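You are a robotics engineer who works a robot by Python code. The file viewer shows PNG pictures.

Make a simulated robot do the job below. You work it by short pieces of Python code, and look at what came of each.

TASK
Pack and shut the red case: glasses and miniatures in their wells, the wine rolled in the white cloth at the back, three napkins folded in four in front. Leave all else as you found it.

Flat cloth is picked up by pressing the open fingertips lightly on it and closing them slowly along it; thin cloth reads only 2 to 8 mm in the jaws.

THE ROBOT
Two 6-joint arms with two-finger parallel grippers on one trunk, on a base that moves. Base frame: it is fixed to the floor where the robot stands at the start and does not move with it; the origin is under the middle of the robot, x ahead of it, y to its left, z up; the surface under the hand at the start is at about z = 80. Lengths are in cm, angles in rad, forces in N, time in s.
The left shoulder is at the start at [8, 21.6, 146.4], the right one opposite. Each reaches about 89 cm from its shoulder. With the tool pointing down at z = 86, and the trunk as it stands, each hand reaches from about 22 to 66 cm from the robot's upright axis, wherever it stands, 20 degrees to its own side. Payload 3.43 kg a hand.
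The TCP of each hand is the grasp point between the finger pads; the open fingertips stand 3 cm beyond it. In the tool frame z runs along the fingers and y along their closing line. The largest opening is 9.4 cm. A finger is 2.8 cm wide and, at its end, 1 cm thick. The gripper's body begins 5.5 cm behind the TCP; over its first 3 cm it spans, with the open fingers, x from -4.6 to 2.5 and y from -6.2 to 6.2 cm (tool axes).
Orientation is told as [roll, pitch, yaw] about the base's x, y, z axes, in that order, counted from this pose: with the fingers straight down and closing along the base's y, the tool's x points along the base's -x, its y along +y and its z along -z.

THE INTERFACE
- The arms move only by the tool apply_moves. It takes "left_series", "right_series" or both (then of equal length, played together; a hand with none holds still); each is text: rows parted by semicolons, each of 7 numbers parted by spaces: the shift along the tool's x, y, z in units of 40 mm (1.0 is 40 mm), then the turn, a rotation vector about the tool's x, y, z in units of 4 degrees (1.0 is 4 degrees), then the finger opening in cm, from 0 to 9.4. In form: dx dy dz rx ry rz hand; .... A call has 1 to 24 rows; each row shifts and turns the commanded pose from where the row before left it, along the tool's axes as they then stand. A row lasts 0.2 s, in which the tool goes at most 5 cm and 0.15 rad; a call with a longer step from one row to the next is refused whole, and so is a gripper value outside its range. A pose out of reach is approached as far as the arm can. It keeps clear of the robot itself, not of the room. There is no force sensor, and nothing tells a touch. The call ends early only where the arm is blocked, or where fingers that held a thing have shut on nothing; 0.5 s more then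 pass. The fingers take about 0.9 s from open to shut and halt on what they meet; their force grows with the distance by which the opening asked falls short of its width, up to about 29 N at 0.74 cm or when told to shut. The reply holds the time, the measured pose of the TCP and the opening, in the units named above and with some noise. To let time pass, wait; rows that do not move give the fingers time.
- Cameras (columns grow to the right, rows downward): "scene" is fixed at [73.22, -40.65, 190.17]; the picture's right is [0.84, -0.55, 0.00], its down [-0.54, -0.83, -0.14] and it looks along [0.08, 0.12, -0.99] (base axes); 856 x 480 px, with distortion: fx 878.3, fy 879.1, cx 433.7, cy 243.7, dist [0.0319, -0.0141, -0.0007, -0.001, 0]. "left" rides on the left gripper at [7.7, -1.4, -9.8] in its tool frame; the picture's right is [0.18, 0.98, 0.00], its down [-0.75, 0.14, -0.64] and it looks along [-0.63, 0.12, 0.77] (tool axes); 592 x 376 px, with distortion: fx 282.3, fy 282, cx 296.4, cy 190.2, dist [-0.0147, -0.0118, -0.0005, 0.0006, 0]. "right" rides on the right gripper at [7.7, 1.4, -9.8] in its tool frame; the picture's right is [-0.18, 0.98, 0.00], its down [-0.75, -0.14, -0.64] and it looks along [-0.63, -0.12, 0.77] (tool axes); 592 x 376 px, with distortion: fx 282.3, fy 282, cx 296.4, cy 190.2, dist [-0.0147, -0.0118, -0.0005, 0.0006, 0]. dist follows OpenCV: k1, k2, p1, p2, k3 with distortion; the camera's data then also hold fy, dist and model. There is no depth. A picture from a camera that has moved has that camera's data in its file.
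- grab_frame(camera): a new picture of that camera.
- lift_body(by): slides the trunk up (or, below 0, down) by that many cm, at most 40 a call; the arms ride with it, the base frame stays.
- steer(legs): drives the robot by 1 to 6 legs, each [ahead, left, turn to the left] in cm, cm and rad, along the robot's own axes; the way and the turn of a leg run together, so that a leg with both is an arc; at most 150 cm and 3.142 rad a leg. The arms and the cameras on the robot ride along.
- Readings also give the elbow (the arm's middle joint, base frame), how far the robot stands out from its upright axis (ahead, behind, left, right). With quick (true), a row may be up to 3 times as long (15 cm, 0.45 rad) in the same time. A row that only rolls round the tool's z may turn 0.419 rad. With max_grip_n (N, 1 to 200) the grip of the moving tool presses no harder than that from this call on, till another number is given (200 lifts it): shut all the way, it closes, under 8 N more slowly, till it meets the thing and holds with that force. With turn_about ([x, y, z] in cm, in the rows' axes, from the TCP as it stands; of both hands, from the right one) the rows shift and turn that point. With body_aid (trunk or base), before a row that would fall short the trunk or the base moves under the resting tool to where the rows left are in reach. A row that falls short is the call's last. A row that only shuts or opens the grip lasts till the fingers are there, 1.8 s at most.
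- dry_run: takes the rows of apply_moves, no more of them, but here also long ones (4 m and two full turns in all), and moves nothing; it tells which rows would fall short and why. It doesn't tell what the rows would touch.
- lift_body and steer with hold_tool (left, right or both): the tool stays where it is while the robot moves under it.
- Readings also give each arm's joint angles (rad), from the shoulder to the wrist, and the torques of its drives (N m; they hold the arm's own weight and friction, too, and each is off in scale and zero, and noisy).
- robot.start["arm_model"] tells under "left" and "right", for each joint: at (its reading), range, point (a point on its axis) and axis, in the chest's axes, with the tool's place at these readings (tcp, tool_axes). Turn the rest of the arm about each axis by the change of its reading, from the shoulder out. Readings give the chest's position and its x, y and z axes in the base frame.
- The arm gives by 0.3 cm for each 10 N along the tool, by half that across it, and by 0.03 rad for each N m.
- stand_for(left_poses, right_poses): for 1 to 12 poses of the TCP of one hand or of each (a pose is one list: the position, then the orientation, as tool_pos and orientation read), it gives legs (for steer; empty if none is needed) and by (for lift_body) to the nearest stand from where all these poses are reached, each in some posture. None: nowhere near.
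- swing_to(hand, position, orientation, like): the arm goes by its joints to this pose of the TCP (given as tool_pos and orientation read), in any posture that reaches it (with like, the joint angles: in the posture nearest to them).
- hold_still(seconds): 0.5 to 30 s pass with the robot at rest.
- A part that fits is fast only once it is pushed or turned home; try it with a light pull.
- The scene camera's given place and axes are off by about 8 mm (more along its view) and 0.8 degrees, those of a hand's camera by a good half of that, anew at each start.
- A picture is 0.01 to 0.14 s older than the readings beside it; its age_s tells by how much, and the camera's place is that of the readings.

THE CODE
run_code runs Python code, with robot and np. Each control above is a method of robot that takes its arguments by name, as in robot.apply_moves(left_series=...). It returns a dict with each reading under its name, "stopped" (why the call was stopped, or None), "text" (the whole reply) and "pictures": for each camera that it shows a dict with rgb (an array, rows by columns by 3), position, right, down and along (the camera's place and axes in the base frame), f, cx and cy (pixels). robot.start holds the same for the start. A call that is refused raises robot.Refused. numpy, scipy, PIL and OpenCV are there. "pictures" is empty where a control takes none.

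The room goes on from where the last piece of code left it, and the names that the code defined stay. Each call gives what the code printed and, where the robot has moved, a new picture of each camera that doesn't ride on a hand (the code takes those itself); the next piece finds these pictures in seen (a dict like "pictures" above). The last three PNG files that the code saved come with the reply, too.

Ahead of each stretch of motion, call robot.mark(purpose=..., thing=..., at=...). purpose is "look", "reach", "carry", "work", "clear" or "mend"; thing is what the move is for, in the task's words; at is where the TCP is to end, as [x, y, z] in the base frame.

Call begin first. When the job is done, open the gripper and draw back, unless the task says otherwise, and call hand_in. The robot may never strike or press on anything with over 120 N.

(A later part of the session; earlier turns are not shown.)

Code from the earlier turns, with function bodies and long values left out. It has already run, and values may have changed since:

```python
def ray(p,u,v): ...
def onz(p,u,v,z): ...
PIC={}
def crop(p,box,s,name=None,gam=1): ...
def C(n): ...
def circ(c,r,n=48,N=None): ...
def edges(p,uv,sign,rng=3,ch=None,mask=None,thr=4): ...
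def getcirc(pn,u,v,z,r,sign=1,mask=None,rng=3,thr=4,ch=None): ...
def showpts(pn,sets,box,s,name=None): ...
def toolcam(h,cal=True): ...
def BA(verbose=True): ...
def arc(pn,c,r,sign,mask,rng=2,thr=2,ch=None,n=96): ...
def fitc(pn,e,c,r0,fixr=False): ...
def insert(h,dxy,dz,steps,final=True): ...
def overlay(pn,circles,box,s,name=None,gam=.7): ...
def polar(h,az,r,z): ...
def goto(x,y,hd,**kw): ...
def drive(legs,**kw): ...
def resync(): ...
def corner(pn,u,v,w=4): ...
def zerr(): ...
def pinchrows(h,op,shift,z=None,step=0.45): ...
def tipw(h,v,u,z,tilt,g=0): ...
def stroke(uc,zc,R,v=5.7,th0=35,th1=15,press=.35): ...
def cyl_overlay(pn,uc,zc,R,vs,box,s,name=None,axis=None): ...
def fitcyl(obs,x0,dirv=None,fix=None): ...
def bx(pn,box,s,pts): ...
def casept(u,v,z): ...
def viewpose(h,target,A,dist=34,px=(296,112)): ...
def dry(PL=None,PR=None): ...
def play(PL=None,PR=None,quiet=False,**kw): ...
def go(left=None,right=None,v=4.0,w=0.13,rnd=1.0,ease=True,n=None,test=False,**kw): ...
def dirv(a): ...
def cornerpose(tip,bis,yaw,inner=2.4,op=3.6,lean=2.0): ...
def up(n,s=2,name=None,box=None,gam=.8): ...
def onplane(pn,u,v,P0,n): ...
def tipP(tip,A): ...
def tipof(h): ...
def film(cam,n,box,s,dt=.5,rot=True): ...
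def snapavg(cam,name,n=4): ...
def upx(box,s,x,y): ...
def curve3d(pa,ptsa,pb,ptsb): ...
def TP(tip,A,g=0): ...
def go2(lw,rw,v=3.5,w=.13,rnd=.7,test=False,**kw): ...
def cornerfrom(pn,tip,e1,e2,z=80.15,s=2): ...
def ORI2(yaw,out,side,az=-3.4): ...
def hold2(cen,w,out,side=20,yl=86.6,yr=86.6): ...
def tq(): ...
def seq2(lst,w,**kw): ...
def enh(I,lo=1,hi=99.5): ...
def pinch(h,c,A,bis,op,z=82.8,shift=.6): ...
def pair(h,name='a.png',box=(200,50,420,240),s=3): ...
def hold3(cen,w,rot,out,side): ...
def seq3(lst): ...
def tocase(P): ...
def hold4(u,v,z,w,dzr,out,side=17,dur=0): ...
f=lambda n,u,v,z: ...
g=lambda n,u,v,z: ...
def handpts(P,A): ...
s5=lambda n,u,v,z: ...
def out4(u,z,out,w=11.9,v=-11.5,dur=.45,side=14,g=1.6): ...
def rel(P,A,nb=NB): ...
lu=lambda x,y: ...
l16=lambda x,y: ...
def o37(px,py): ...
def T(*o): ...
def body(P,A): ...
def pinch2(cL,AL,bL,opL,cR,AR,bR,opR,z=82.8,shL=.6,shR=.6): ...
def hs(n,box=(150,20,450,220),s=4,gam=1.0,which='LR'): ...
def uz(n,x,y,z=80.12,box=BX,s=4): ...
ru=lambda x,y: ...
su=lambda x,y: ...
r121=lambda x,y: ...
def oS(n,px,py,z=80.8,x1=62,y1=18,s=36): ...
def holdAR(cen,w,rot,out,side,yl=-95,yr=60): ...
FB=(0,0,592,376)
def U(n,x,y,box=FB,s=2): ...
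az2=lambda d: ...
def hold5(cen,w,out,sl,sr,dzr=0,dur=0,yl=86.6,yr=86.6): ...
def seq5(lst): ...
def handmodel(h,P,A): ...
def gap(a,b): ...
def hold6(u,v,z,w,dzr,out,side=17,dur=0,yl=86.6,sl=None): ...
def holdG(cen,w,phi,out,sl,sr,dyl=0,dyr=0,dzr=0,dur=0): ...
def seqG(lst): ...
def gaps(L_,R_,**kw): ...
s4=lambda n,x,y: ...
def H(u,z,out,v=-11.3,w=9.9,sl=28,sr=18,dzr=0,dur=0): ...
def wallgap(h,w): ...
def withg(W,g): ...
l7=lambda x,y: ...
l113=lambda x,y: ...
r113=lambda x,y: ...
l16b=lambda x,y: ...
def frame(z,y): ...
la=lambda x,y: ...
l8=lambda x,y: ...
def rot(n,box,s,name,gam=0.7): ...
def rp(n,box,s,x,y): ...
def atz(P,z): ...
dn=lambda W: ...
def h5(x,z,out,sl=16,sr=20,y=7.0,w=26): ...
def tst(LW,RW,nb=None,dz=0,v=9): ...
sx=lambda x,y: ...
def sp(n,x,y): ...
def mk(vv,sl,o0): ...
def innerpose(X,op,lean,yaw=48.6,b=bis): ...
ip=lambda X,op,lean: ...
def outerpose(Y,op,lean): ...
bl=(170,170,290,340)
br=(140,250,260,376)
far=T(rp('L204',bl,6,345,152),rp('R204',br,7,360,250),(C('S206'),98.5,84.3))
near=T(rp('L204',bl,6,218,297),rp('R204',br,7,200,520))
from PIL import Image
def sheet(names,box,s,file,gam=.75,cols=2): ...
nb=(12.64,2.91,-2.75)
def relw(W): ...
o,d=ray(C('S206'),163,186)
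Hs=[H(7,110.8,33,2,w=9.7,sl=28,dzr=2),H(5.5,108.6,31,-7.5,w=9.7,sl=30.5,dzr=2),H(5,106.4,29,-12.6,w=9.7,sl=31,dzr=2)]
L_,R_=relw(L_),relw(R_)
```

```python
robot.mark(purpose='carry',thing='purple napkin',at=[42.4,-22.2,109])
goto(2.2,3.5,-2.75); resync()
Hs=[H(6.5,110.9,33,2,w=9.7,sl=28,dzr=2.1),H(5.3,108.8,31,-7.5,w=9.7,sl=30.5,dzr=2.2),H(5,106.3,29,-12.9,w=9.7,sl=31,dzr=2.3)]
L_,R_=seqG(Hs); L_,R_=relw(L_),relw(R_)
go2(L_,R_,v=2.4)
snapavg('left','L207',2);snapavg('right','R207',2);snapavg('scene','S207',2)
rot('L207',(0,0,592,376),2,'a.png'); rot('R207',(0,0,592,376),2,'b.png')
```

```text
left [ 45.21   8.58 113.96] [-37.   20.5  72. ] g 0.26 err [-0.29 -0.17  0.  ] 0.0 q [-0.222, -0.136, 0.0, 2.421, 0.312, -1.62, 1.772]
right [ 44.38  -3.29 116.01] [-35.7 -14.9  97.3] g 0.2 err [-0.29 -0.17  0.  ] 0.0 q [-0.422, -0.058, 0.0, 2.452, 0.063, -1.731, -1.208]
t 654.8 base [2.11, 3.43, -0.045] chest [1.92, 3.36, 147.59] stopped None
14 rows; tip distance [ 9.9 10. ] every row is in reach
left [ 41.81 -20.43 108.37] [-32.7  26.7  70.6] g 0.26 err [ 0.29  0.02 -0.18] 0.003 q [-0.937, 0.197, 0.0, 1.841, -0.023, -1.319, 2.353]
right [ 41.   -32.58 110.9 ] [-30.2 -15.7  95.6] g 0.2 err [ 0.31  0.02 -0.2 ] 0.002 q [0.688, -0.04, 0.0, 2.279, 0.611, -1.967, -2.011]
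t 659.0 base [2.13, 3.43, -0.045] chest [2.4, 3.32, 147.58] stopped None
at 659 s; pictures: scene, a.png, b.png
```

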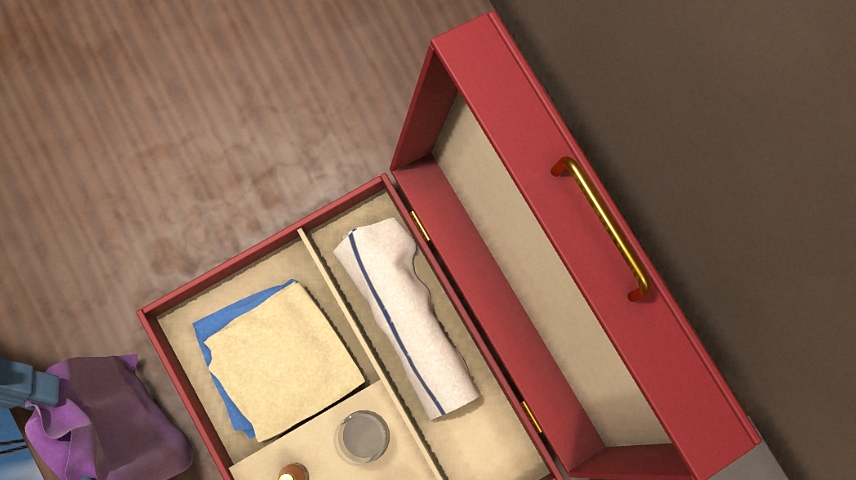

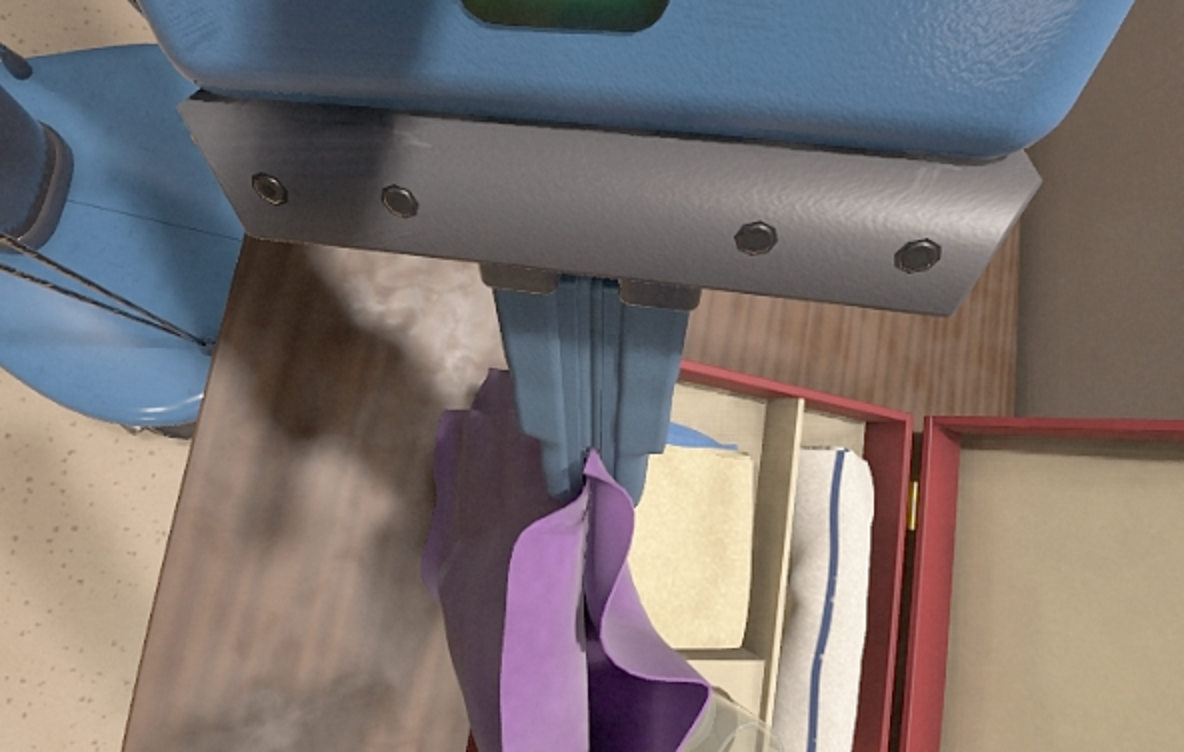

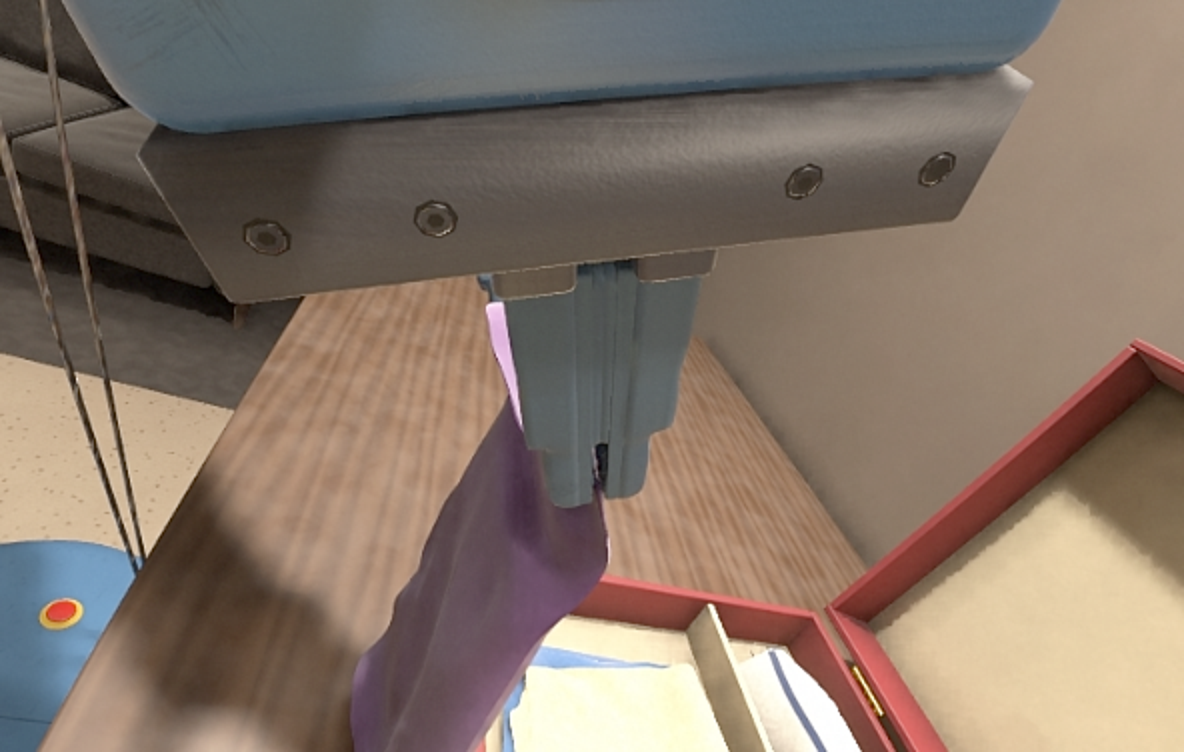

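```python
rot('L207',bl,6,'a.png',gam=.55); rot('R207',br,7,'b.png',gam=.55)
crop(PIC['S207'],(0,330,220,480),6,'c.png',gam=.6)
far=T(U2:=rp('L207',(0,0,592,376),2,489,369),(C('S207'),136.5,354.5)); print(tocase(far).round(1))
near=T(rp('L207',(0,0,592,376),2,444,410),rp('R207',(0,0,592,376),2,357,660)); print(tocase(near).round(1))
```

```text
[ 45.12 -17.59  80.46] [0.24, 0.24]
[-3.3 -3.4 80.5]
[ 42.22 -20.6   81.04] [0.13, 0.13]
[-6.  -6.6 81. ]
at 659 s; pictures: a.png, b.png, c.png
```

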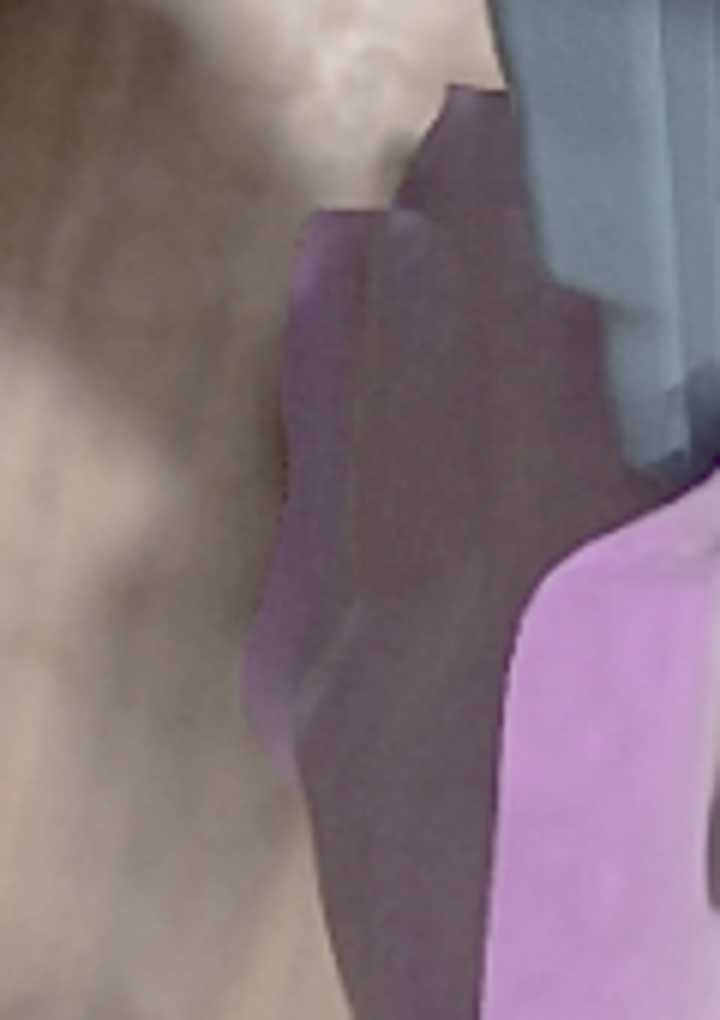

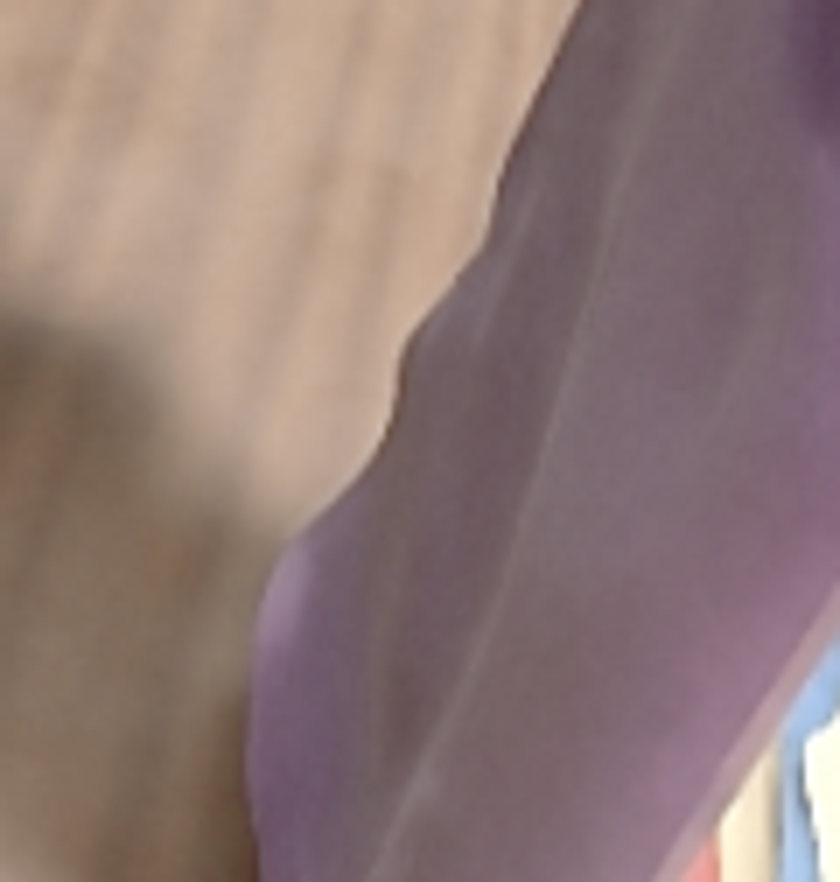

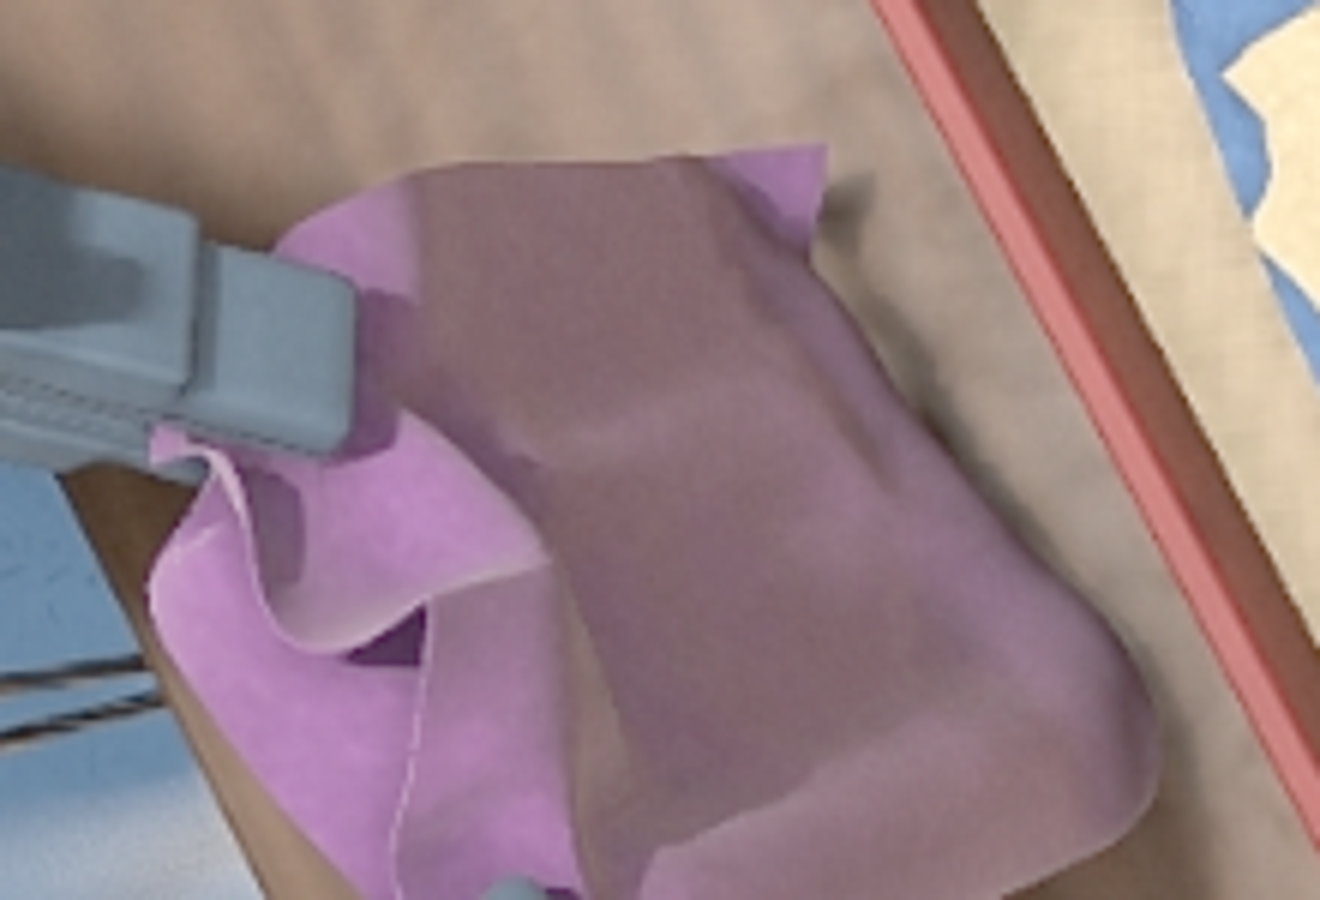

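```python
robot.mark(purpose='carry',thing='purple napkin',at=list(casept(19.5,-8,100).round(1)))
goto(12.6,2.9,-2.75); resync()
snapavg('scene','S208',2)
V=-12.8
Hs=[H(10,103.2,24,V,w=9.7,sl=30,dzr=2.3),H(15,100,20,V,w=9.7,dzr=2.3),H(19.5,98,16,V,w=9.7,dzr=2.3)]
L_,R_=seqG(Hs)
go2(L_,R_,v=1.6,test=True); print(gaps(L_,R_))
print(tocase(tipof('left')).round(1),tocase(tipof('right')).round(1))
hs(208,FB,2)
```

```text
left [ 51.97 -21.09 108.43] [-32.8  26.7  70.3] g 0.26 err [-0.26 -0.23  0.  ] 0.0 q [-0.937, 0.197, 0.0, 1.841, -0.023, -1.319, 2.353]
right [ 51.11 -33.26 111.01] [-30.2 -15.8  95.5] g 0.2 err [-0.26 -0.23  0.  ] 0.0 q [0.689, -0.038, 0.0, 2.278, 0.613, -1.97, -2.009]
t 661.2 base [12.74, 2.95, -0.051] chest [12.58, 2.82, 147.58] stopped None
12 rows; tip distance [10. 10.] every row is in reach
[4.7, 4.5, 4.3, 4.1, 4.1, 4.2]
[  5.   -8.  106.2] [  5.  -17.8 108.5]
at 661 s; pictures: scene, a.png, b.png
```

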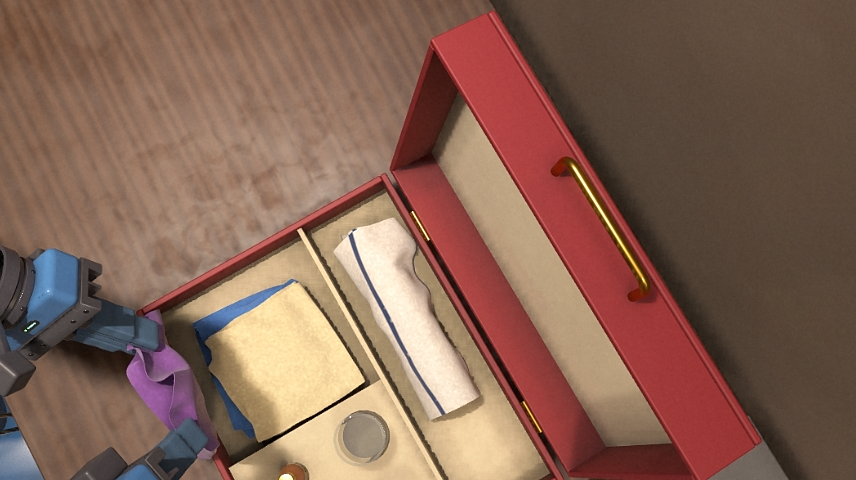

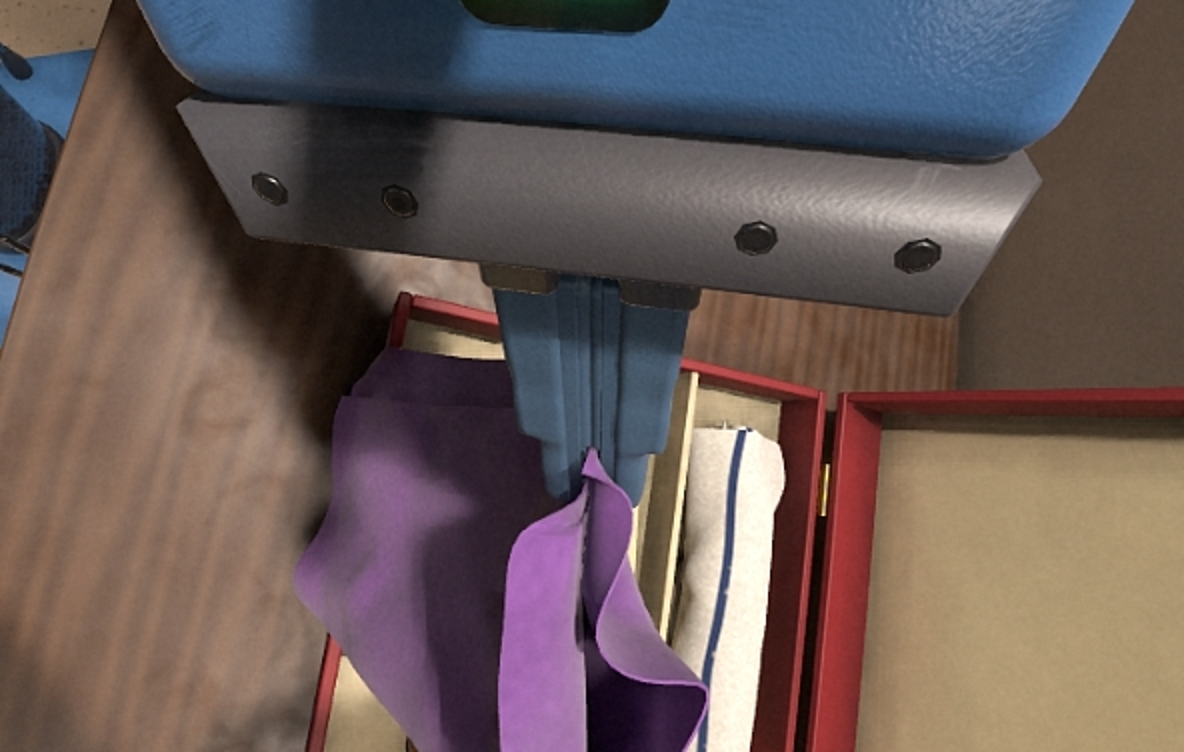

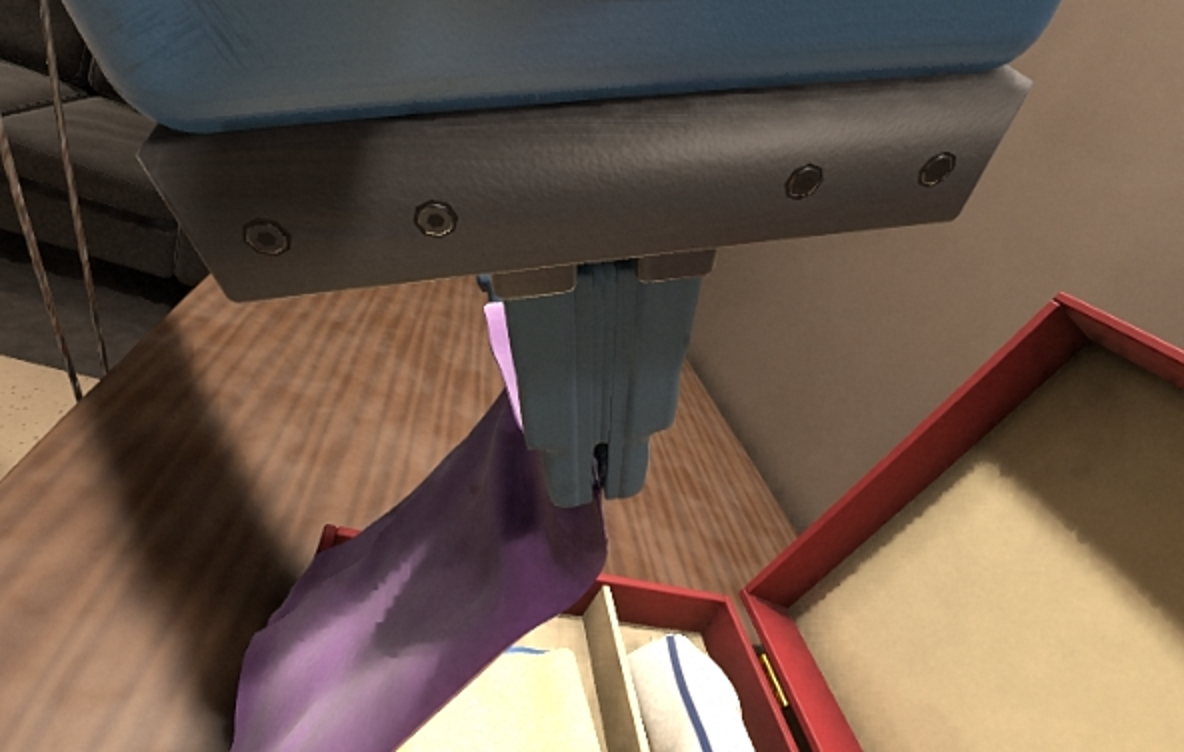

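```python
go2(L_,R_,v=1.6)
snapavg('scene','S209',2); hs(209,FB,2)
```

```text
12 rows; tip distance [10. 10.] every row is in reach
left [ 67.09 -22.01 100.48] [-18.   27.   78.2] g 0.26 err [ 0.13  0.02 -0.07] 0.003 q [-0.672, 0.564, 0.0, 1.091, 0.248, -1.148, 2.119]
right [ 66.32 -34.05 102.92] [-16.9 -17.2  91.6] g 0.2 err [ 0.13 -0.01 -0.12] 0.003 q [0.422, 0.316, 0.0, 1.604, 0.407, -1.773, -1.915]
t 664.1 base [12.77, 2.95, -0.051] chest [12.79, 2.8, 147.58] stopped None
at 664 s; pictures: scene, a.png, b.png
```

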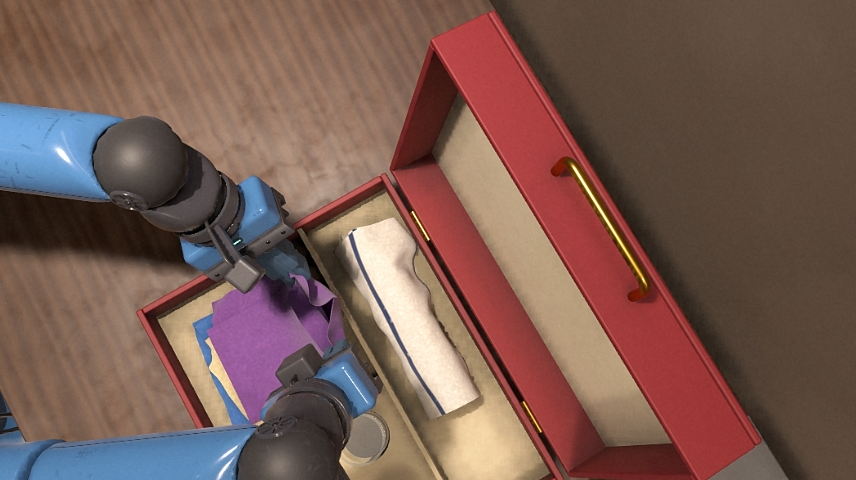

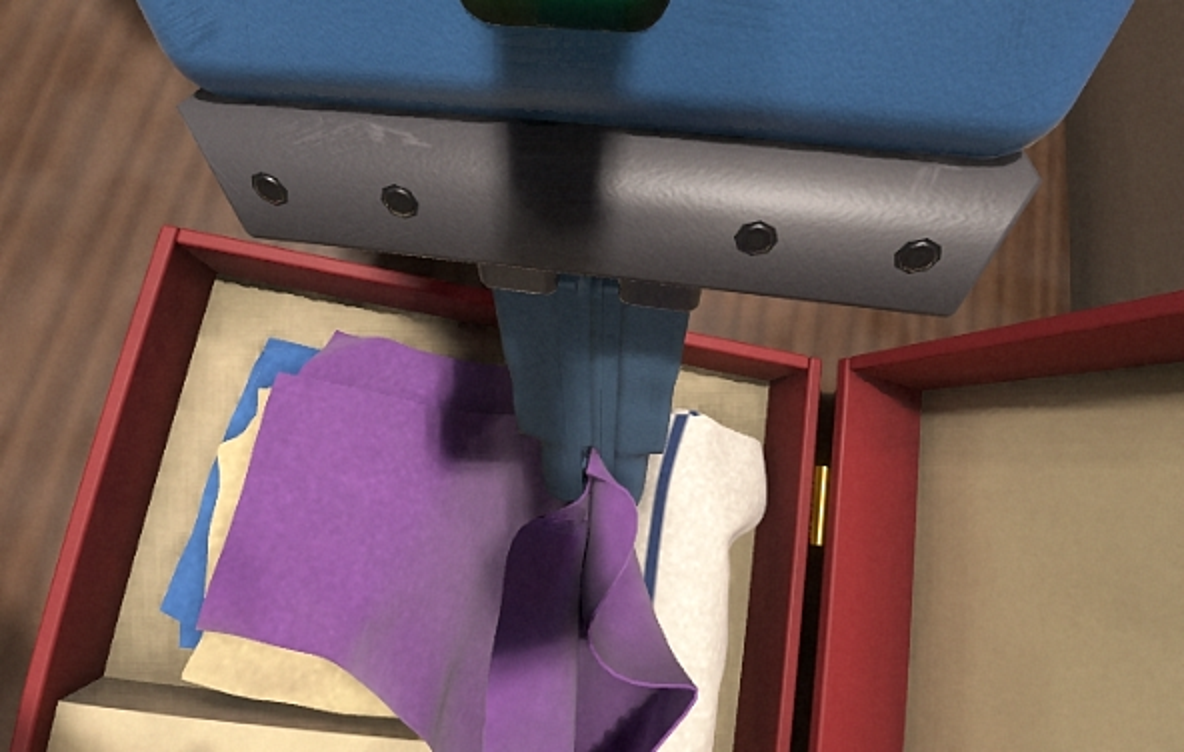

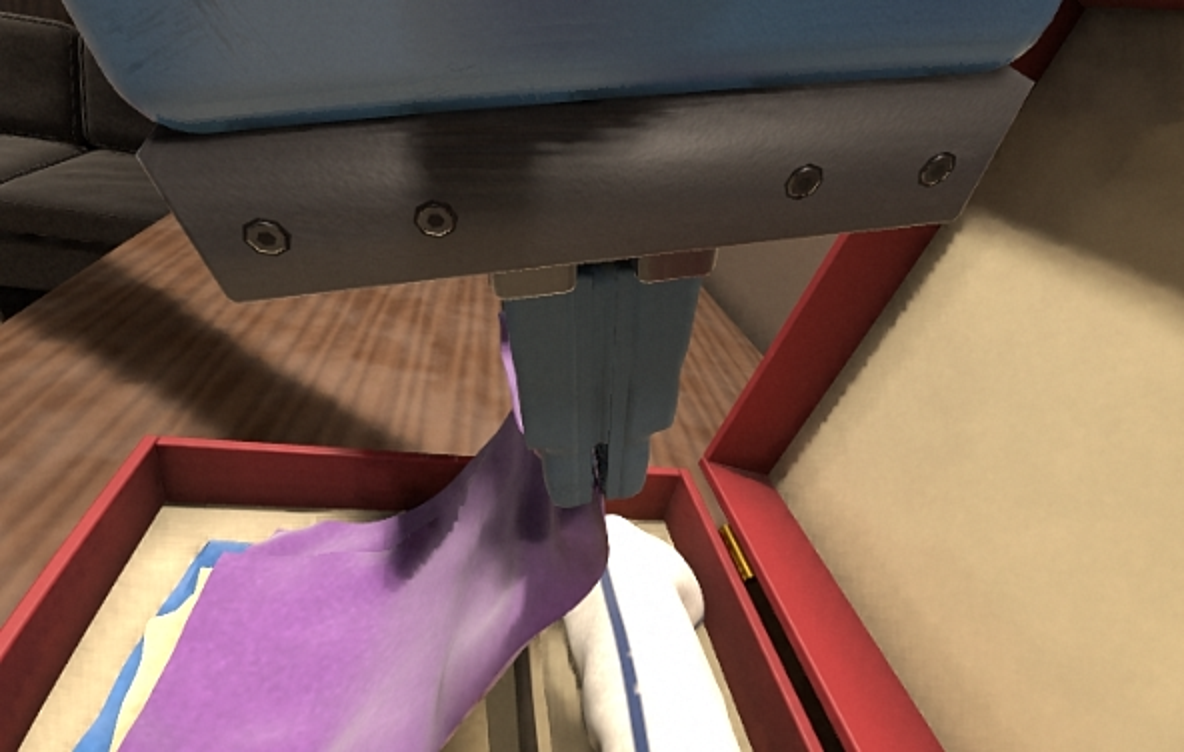

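```python
F=(0,0,592,376)
crop(PIC['S209'],(180,260,360,440),6,'c.png',gam=.8)
for nm,l,r,s in(('far',(337,331),(278,528),(213.5,302)),('near',(276,373),(222,553),(208,331))):
    X=T(rp('L209',F,2,*l),rp('R209',F,2,*r),(C('S209'),*s)); print(nm,tocase(X).round(1))
for z in(82.5,83,83.5): print('fold',tocase(onz(*rp('L209',F,2,197,628),z)).round(1))
print(tocase(tipof('left')).round(1),tocase(tipof('right')).round(1))
```

```text
[ 56.14 -17.76  81.3 ] [0.08, 0.17, 0.24]
far [ 7.7 -2.9 81.3]
[ 54.   -20.61  82.49] [0.09, 0.1, 0.18]
near [ 5.7 -5.9 82.5]
fold [  5.1 -18.2  82.5]
fold [  5.3 -18.   83. ]
fold [  5.5 -17.9  83.5]
[19.6 -7.9 97.9] [ 19.6 -17.7 100.2]
at 664 s; pictures: c.png
```

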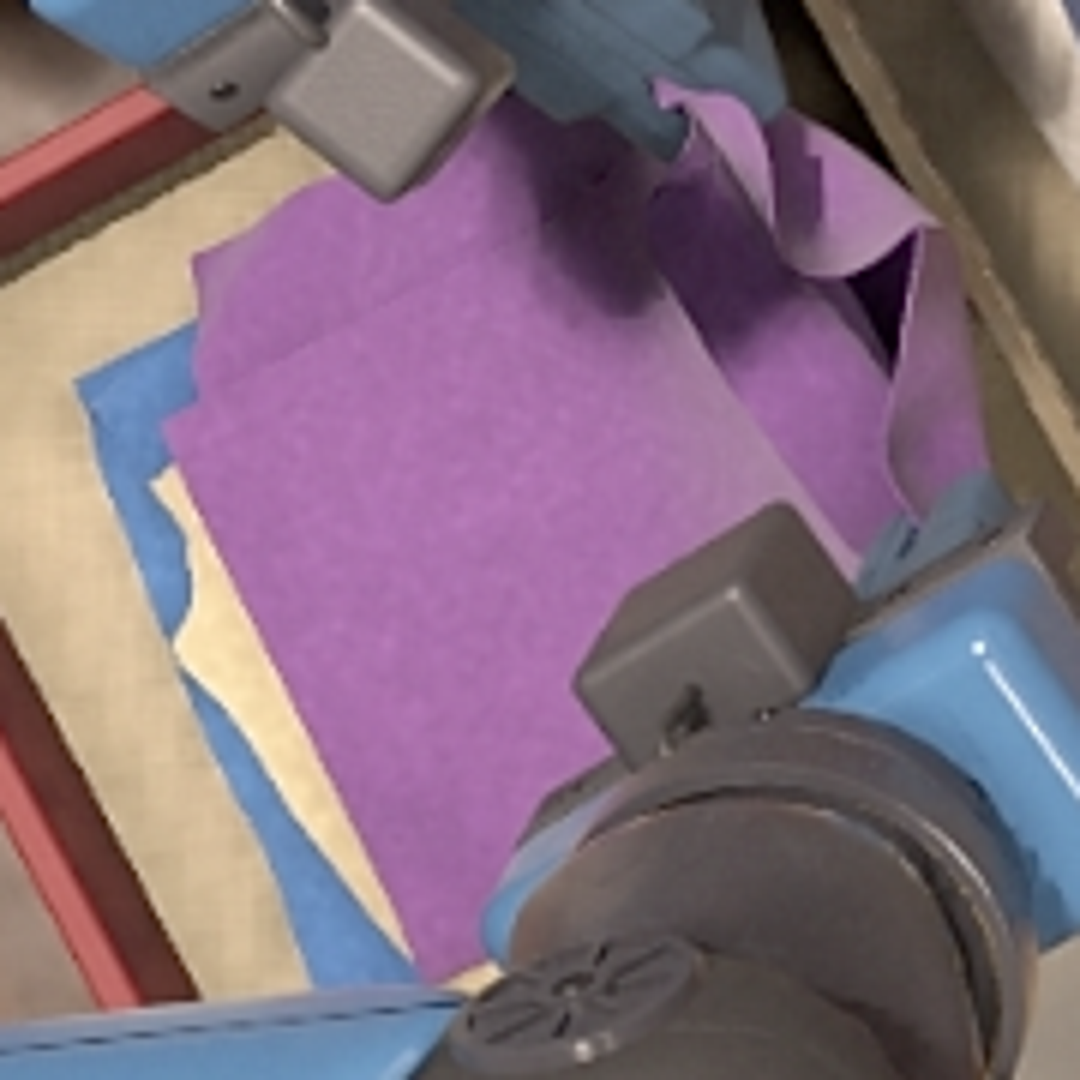

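```python
Hs=[H(22.3,94,11,-12.7,w=9.7,dzr=2.3),H(22.8,91.5,10,-12.6,w=9.7,dzr=2.3),H(20,90.9,13,-12.5,w=9.7,dzr=2.1,dur=-.3),H(16.1,89.7,18,-12.4,w=9.7,dzr=1.8,dur=-1.1),
    H(12.9,87.6,21,-12.4,w=9.7,sr=17,dzr=1.1,dur=-1.8),H(10.7,85.2,23,-12.4,w=9.7,sr=16,dzr=.2,dur=-2.1)]
L_,R_=seqG(Hs)
go2(L_,R_,v=1.6,test=True); print(gaps(L_,R_))
for l,r in zip(L_,R_): print(wallgap('left',l),wallgap('right',r))
```

```text
17 rows; tip distance [ 9.9 10. ] every row is in reach
[4.2, 4.2, 4.2, 4.1, 4.1, 3.9, 3.6, 3.3, 3.2]
[19.5, 10.9, 18.8, 9.5, 21.1, 16.3] [22.3, 20.7, 13.9, 12.1, 14.3, 8.9]
[18.4, 8.7, 17.3, 6.9, 20.9, 15.5] [20.9, 19.2, 11.5, 9.6, 12.6, 6.8]
[15.4, 8.0, 17.0, 6.8, 19.3, 15.4] [17.7, 18.6, 10.6, 9.3, 10.0, 6.0]
[11.0, 6.9, 16.4, 7.0, 17.7, 15.3] [13.0, 17.7, 9.0, 9.4, 7.3, 4.8]
[7.0, 5.4, 15.5, 7.9, 17.0, 15.1] [8.6, 16.5, 6.4, 10.3, 5.2, 4.1]
[3.5, 2.7, 14.9, 9.2, 16.7, 15.2] [4.9, 15.8, 3.9, 11.5, 3.7, 5.0]
at 664 s; pictures: scene
```

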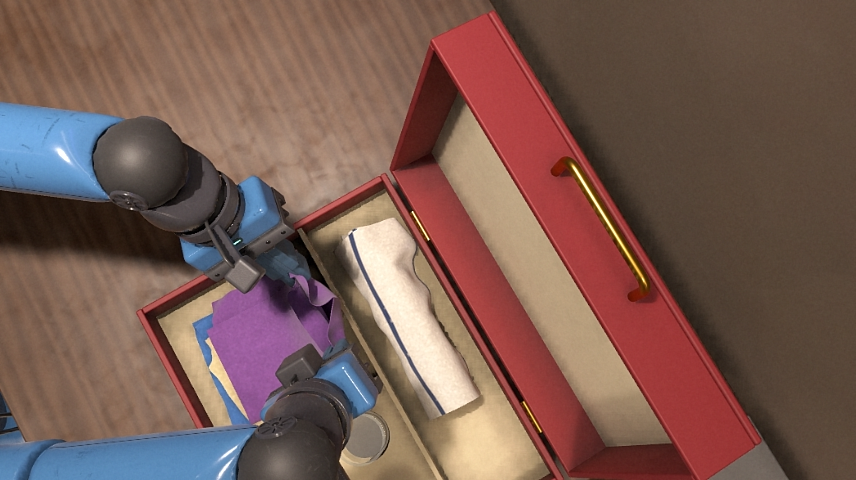

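```python
robot.mark(purpose='work',thing='purple napkin',at=list(casept(10,-7.6,87.6).round(1)))
go2(L_[:5],R_[:5],v=1.7)
snapavg('scene','S210',2); hs(210,FB,2); crop(PIC['S210'],(180,230,420,450),5,'c.png',gam=.8)
```

```text
14 rows; tip distance [ 9.9 10. ] every row is in reach
left [ 60.34 -21.14  89.98] [-23.3  26.3  76. ] g 0.26 err [ 0.16  0.08 -0.09] 0.006 q [-0.77, 0.386, 0.0, 1.031, 0.171, -0.833, 2.168]
right [ 57.74 -33.05  91.29] [-21.7 -15.6  92.7] g 0.2 err [ 0.15  0.02 -0.09] 0.005 q [0.513, 0.019, 0.0, 1.611, 0.433, -1.466, -2.138]
t 667.6 base [12.76, 2.95, -0.051] chest [12.82, 2.83, 147.58] stopped None
at 668 s; pictures: scene, a.png, b.png, c.png
```

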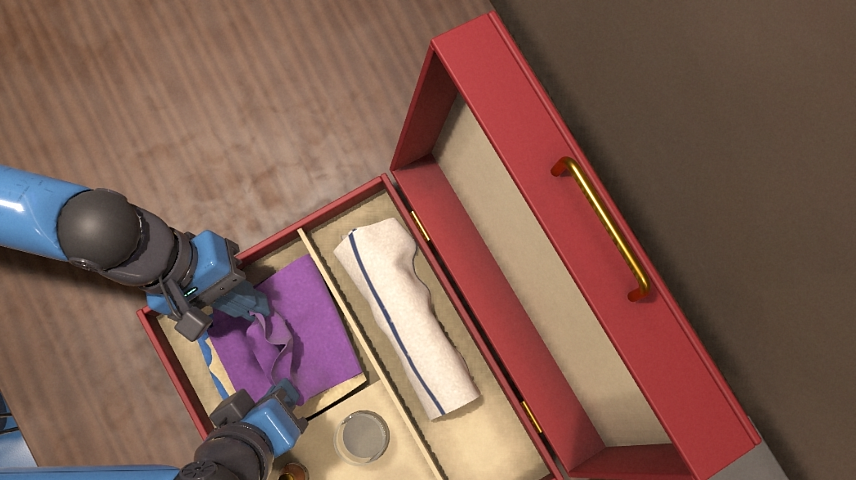

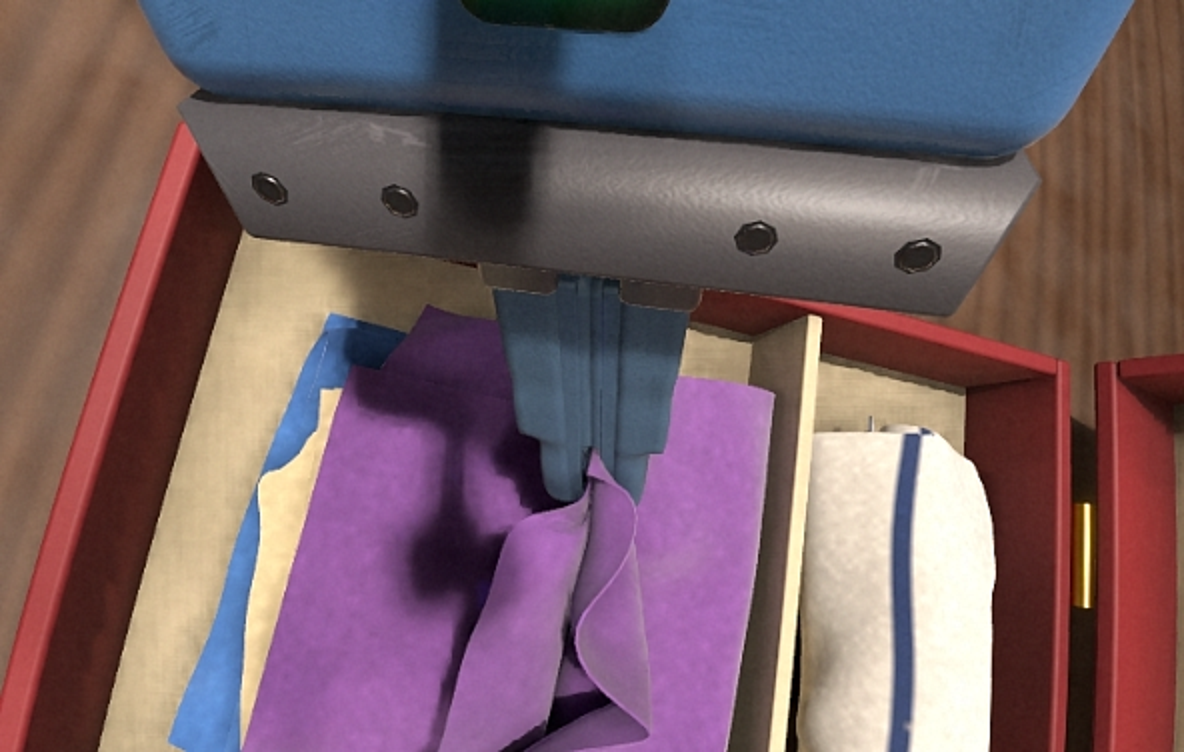

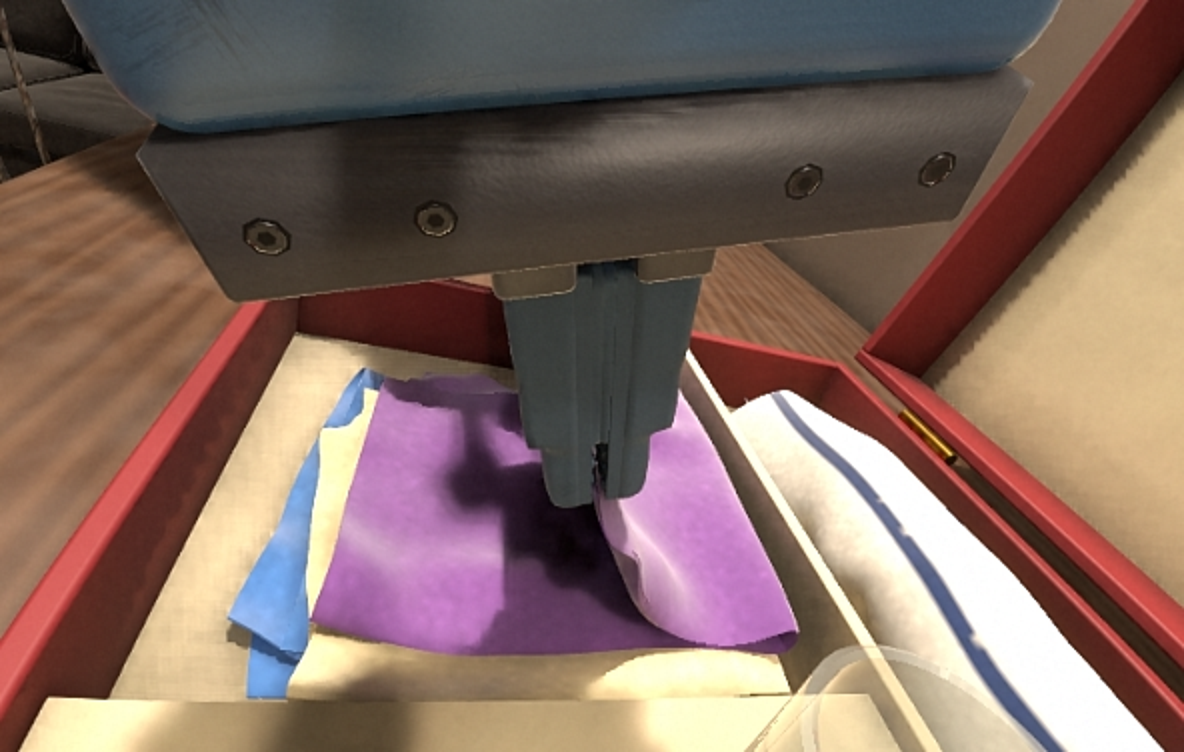

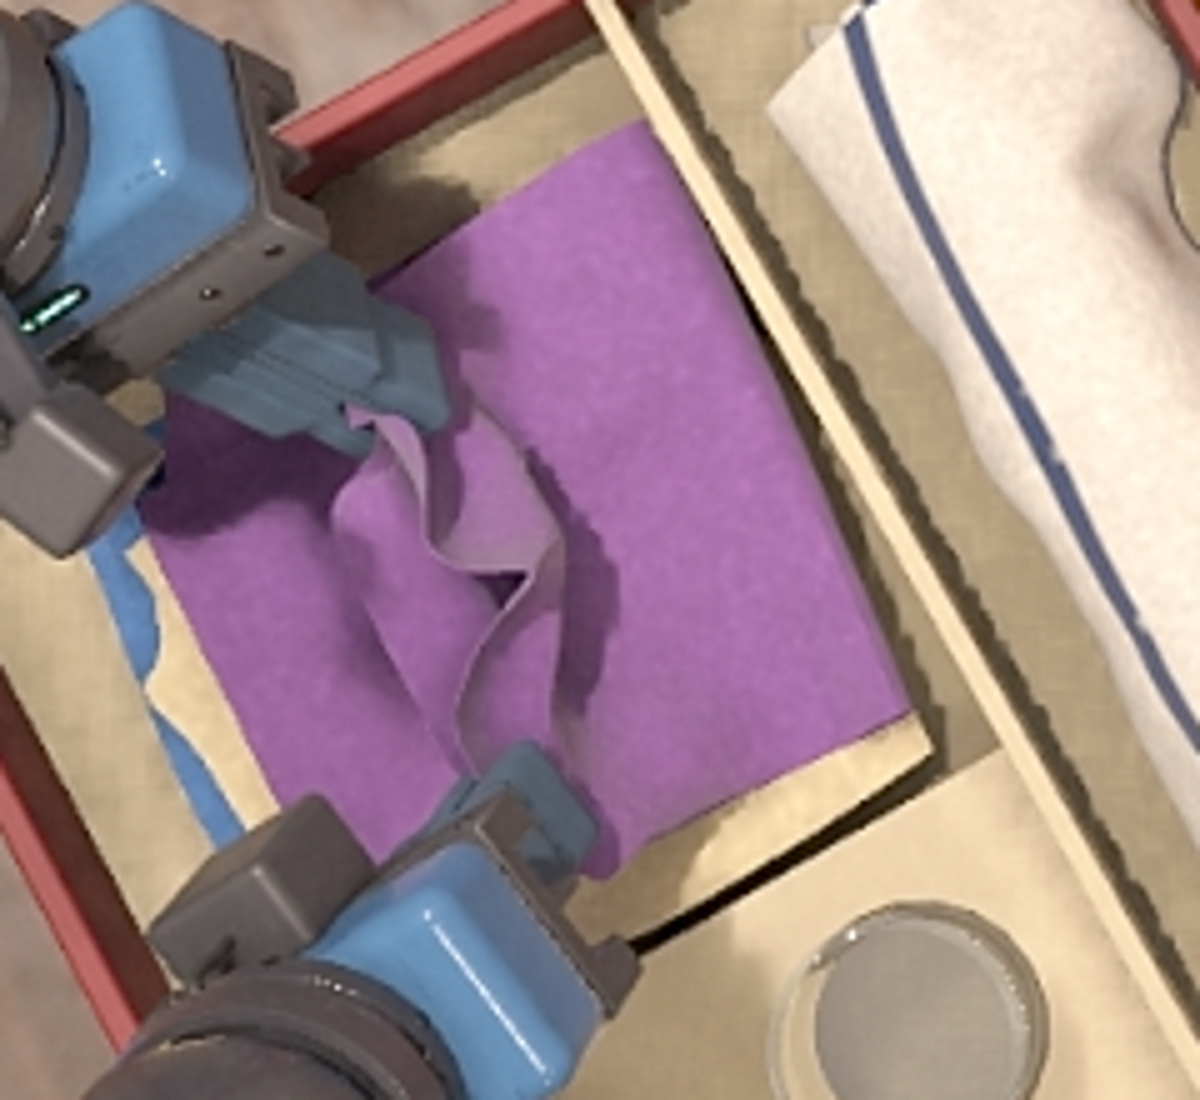

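```python
def sp(n,box,s,x,y): return (C(n),box[0]+(x+.5)/s-.5,box[1]+(y+.5)/s-.5)
bs=(180,230,420,450)
X=T(rp('L210',F,2,773,394),sp('S210',bs,5,648,121)); print('fold left',tocase(X).round(1))
X=T(rp('R210',F,2,797,636),sp('S210',bs,5,912,712)); print('fold right',tocase(X).round(1))
X=T(rp('L210',F,2,352,366),rp('R210',F,2,383,378)); print('near corner',tocase(X).round(1))
print('end right',tocase(onz(*rp('R210',F,2,311,621),82.9)).round(1))
print('far corner',tocase(onz(*rp('L210',F,2,427,305),81.3)).round(1))
print(tocase(tipof('left')).round(1),tocase(tipof('right')).round(1))
rot('R210',(240,200,420,340),6,'a.png',gam=.7)
```

```text
[ 69.41 -19.37  82.61] [0.0, 0.0]
fold left [21.1 -3.7 82.6]
[ 67.03 -34.95  83.91] [0.17, 0.17]
fold right [ 19.6 -19.4  83.9]
[ 53.79 -20.49  82.21] [0.07, 0.07]
near corner [ 5.5 -5.8 82.2]
end right [  5.1 -18.5  82.9]
far corner [ 7.4 -3.  81.3]
[13.  -7.5 87.5] [ 11.2 -17.2  88.6]
at 668 s; pictures: a.png
```

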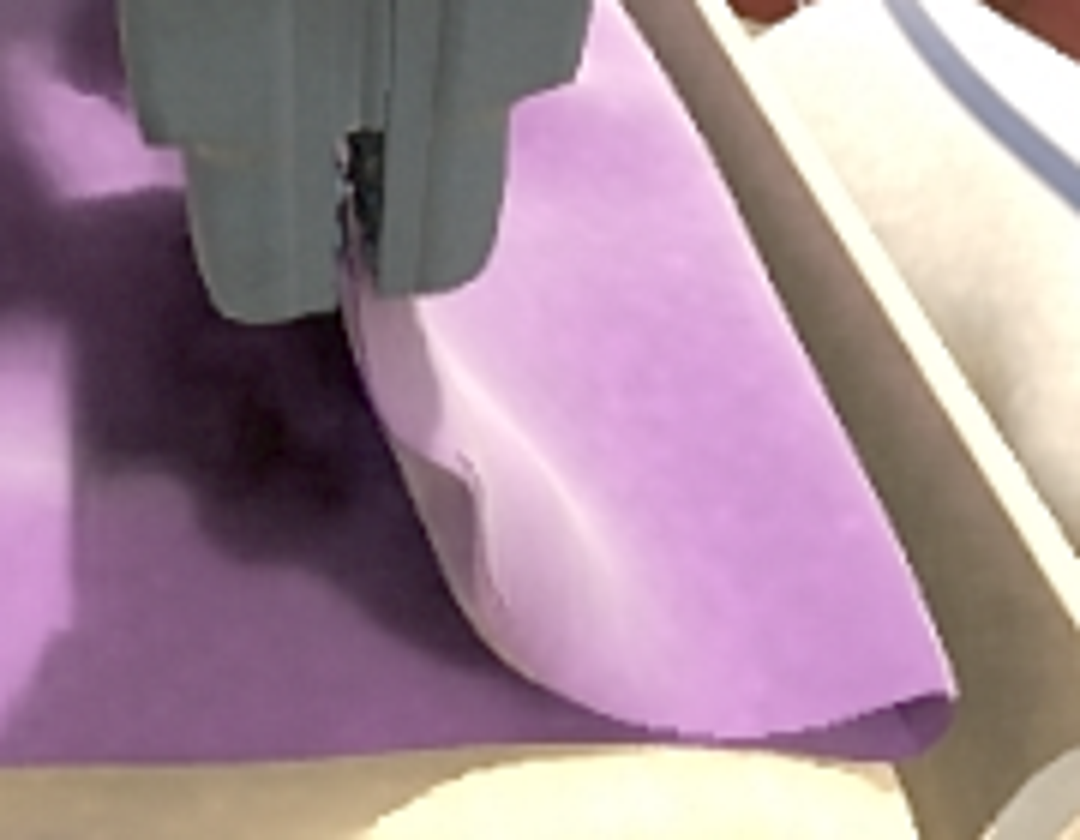

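```python
Hs=[H(11.2,85.9,23,-12.3,w=9.8,sr=16,dzr=.7,dur=-2.1),H(10.0,84.5,24,-12.2,w=9.9,sl=27,sr=16,dzr=.4,dur=-2.1)]
L_,R_=seqG(Hs)
print(gaps(L_,R_)); 
for l,r in zip(L_,R_): print(wallgap('left',l),wallgap('right',r))
go2(L_,R_,v=1.4)
snapavg('scene','S211',2); hs(211,FB,2); crop(PIC['S211'],bs,5,'c.png',gam=.8)
```

```text
[3.4, 3.2]
[4.3, 3.5, 15.1, 8.8, 17.0, 15.2] [6.1, 15.9, 4.7, 11.4, 4.3, 4.7]
[2.5, 2.1, 14.9, 9.8, 16.3, 15.5] [4.3, 15.6, 3.8, 12.1, 3.6, 5.5]
5 rows; tip distance [10.  10.1] every row is in reach
left [ 57.27 -20.8   86.86] [-26.3  24.7  75.1] g 0.26 err [ 0.11 -0.02 -0.08] 0.006 q [-0.834, 0.325, 0.0, 1.014, 0.066, -0.724, 2.262]
right [ 54.4  -32.72  87.46] [-24.8 -14.5  93.3] g 0.2 err [ 0.14 -0.   -0.07] 0.002 q [0.567, -0.077, 0.0, 1.585, 0.471, -1.33, -2.264]
t 669.1 base [12.77, 2.95, -0.051] chest [12.83, 2.81, 147.58] stopped None
at 669 s; pictures: scene, a.png, b.png, c.png
```

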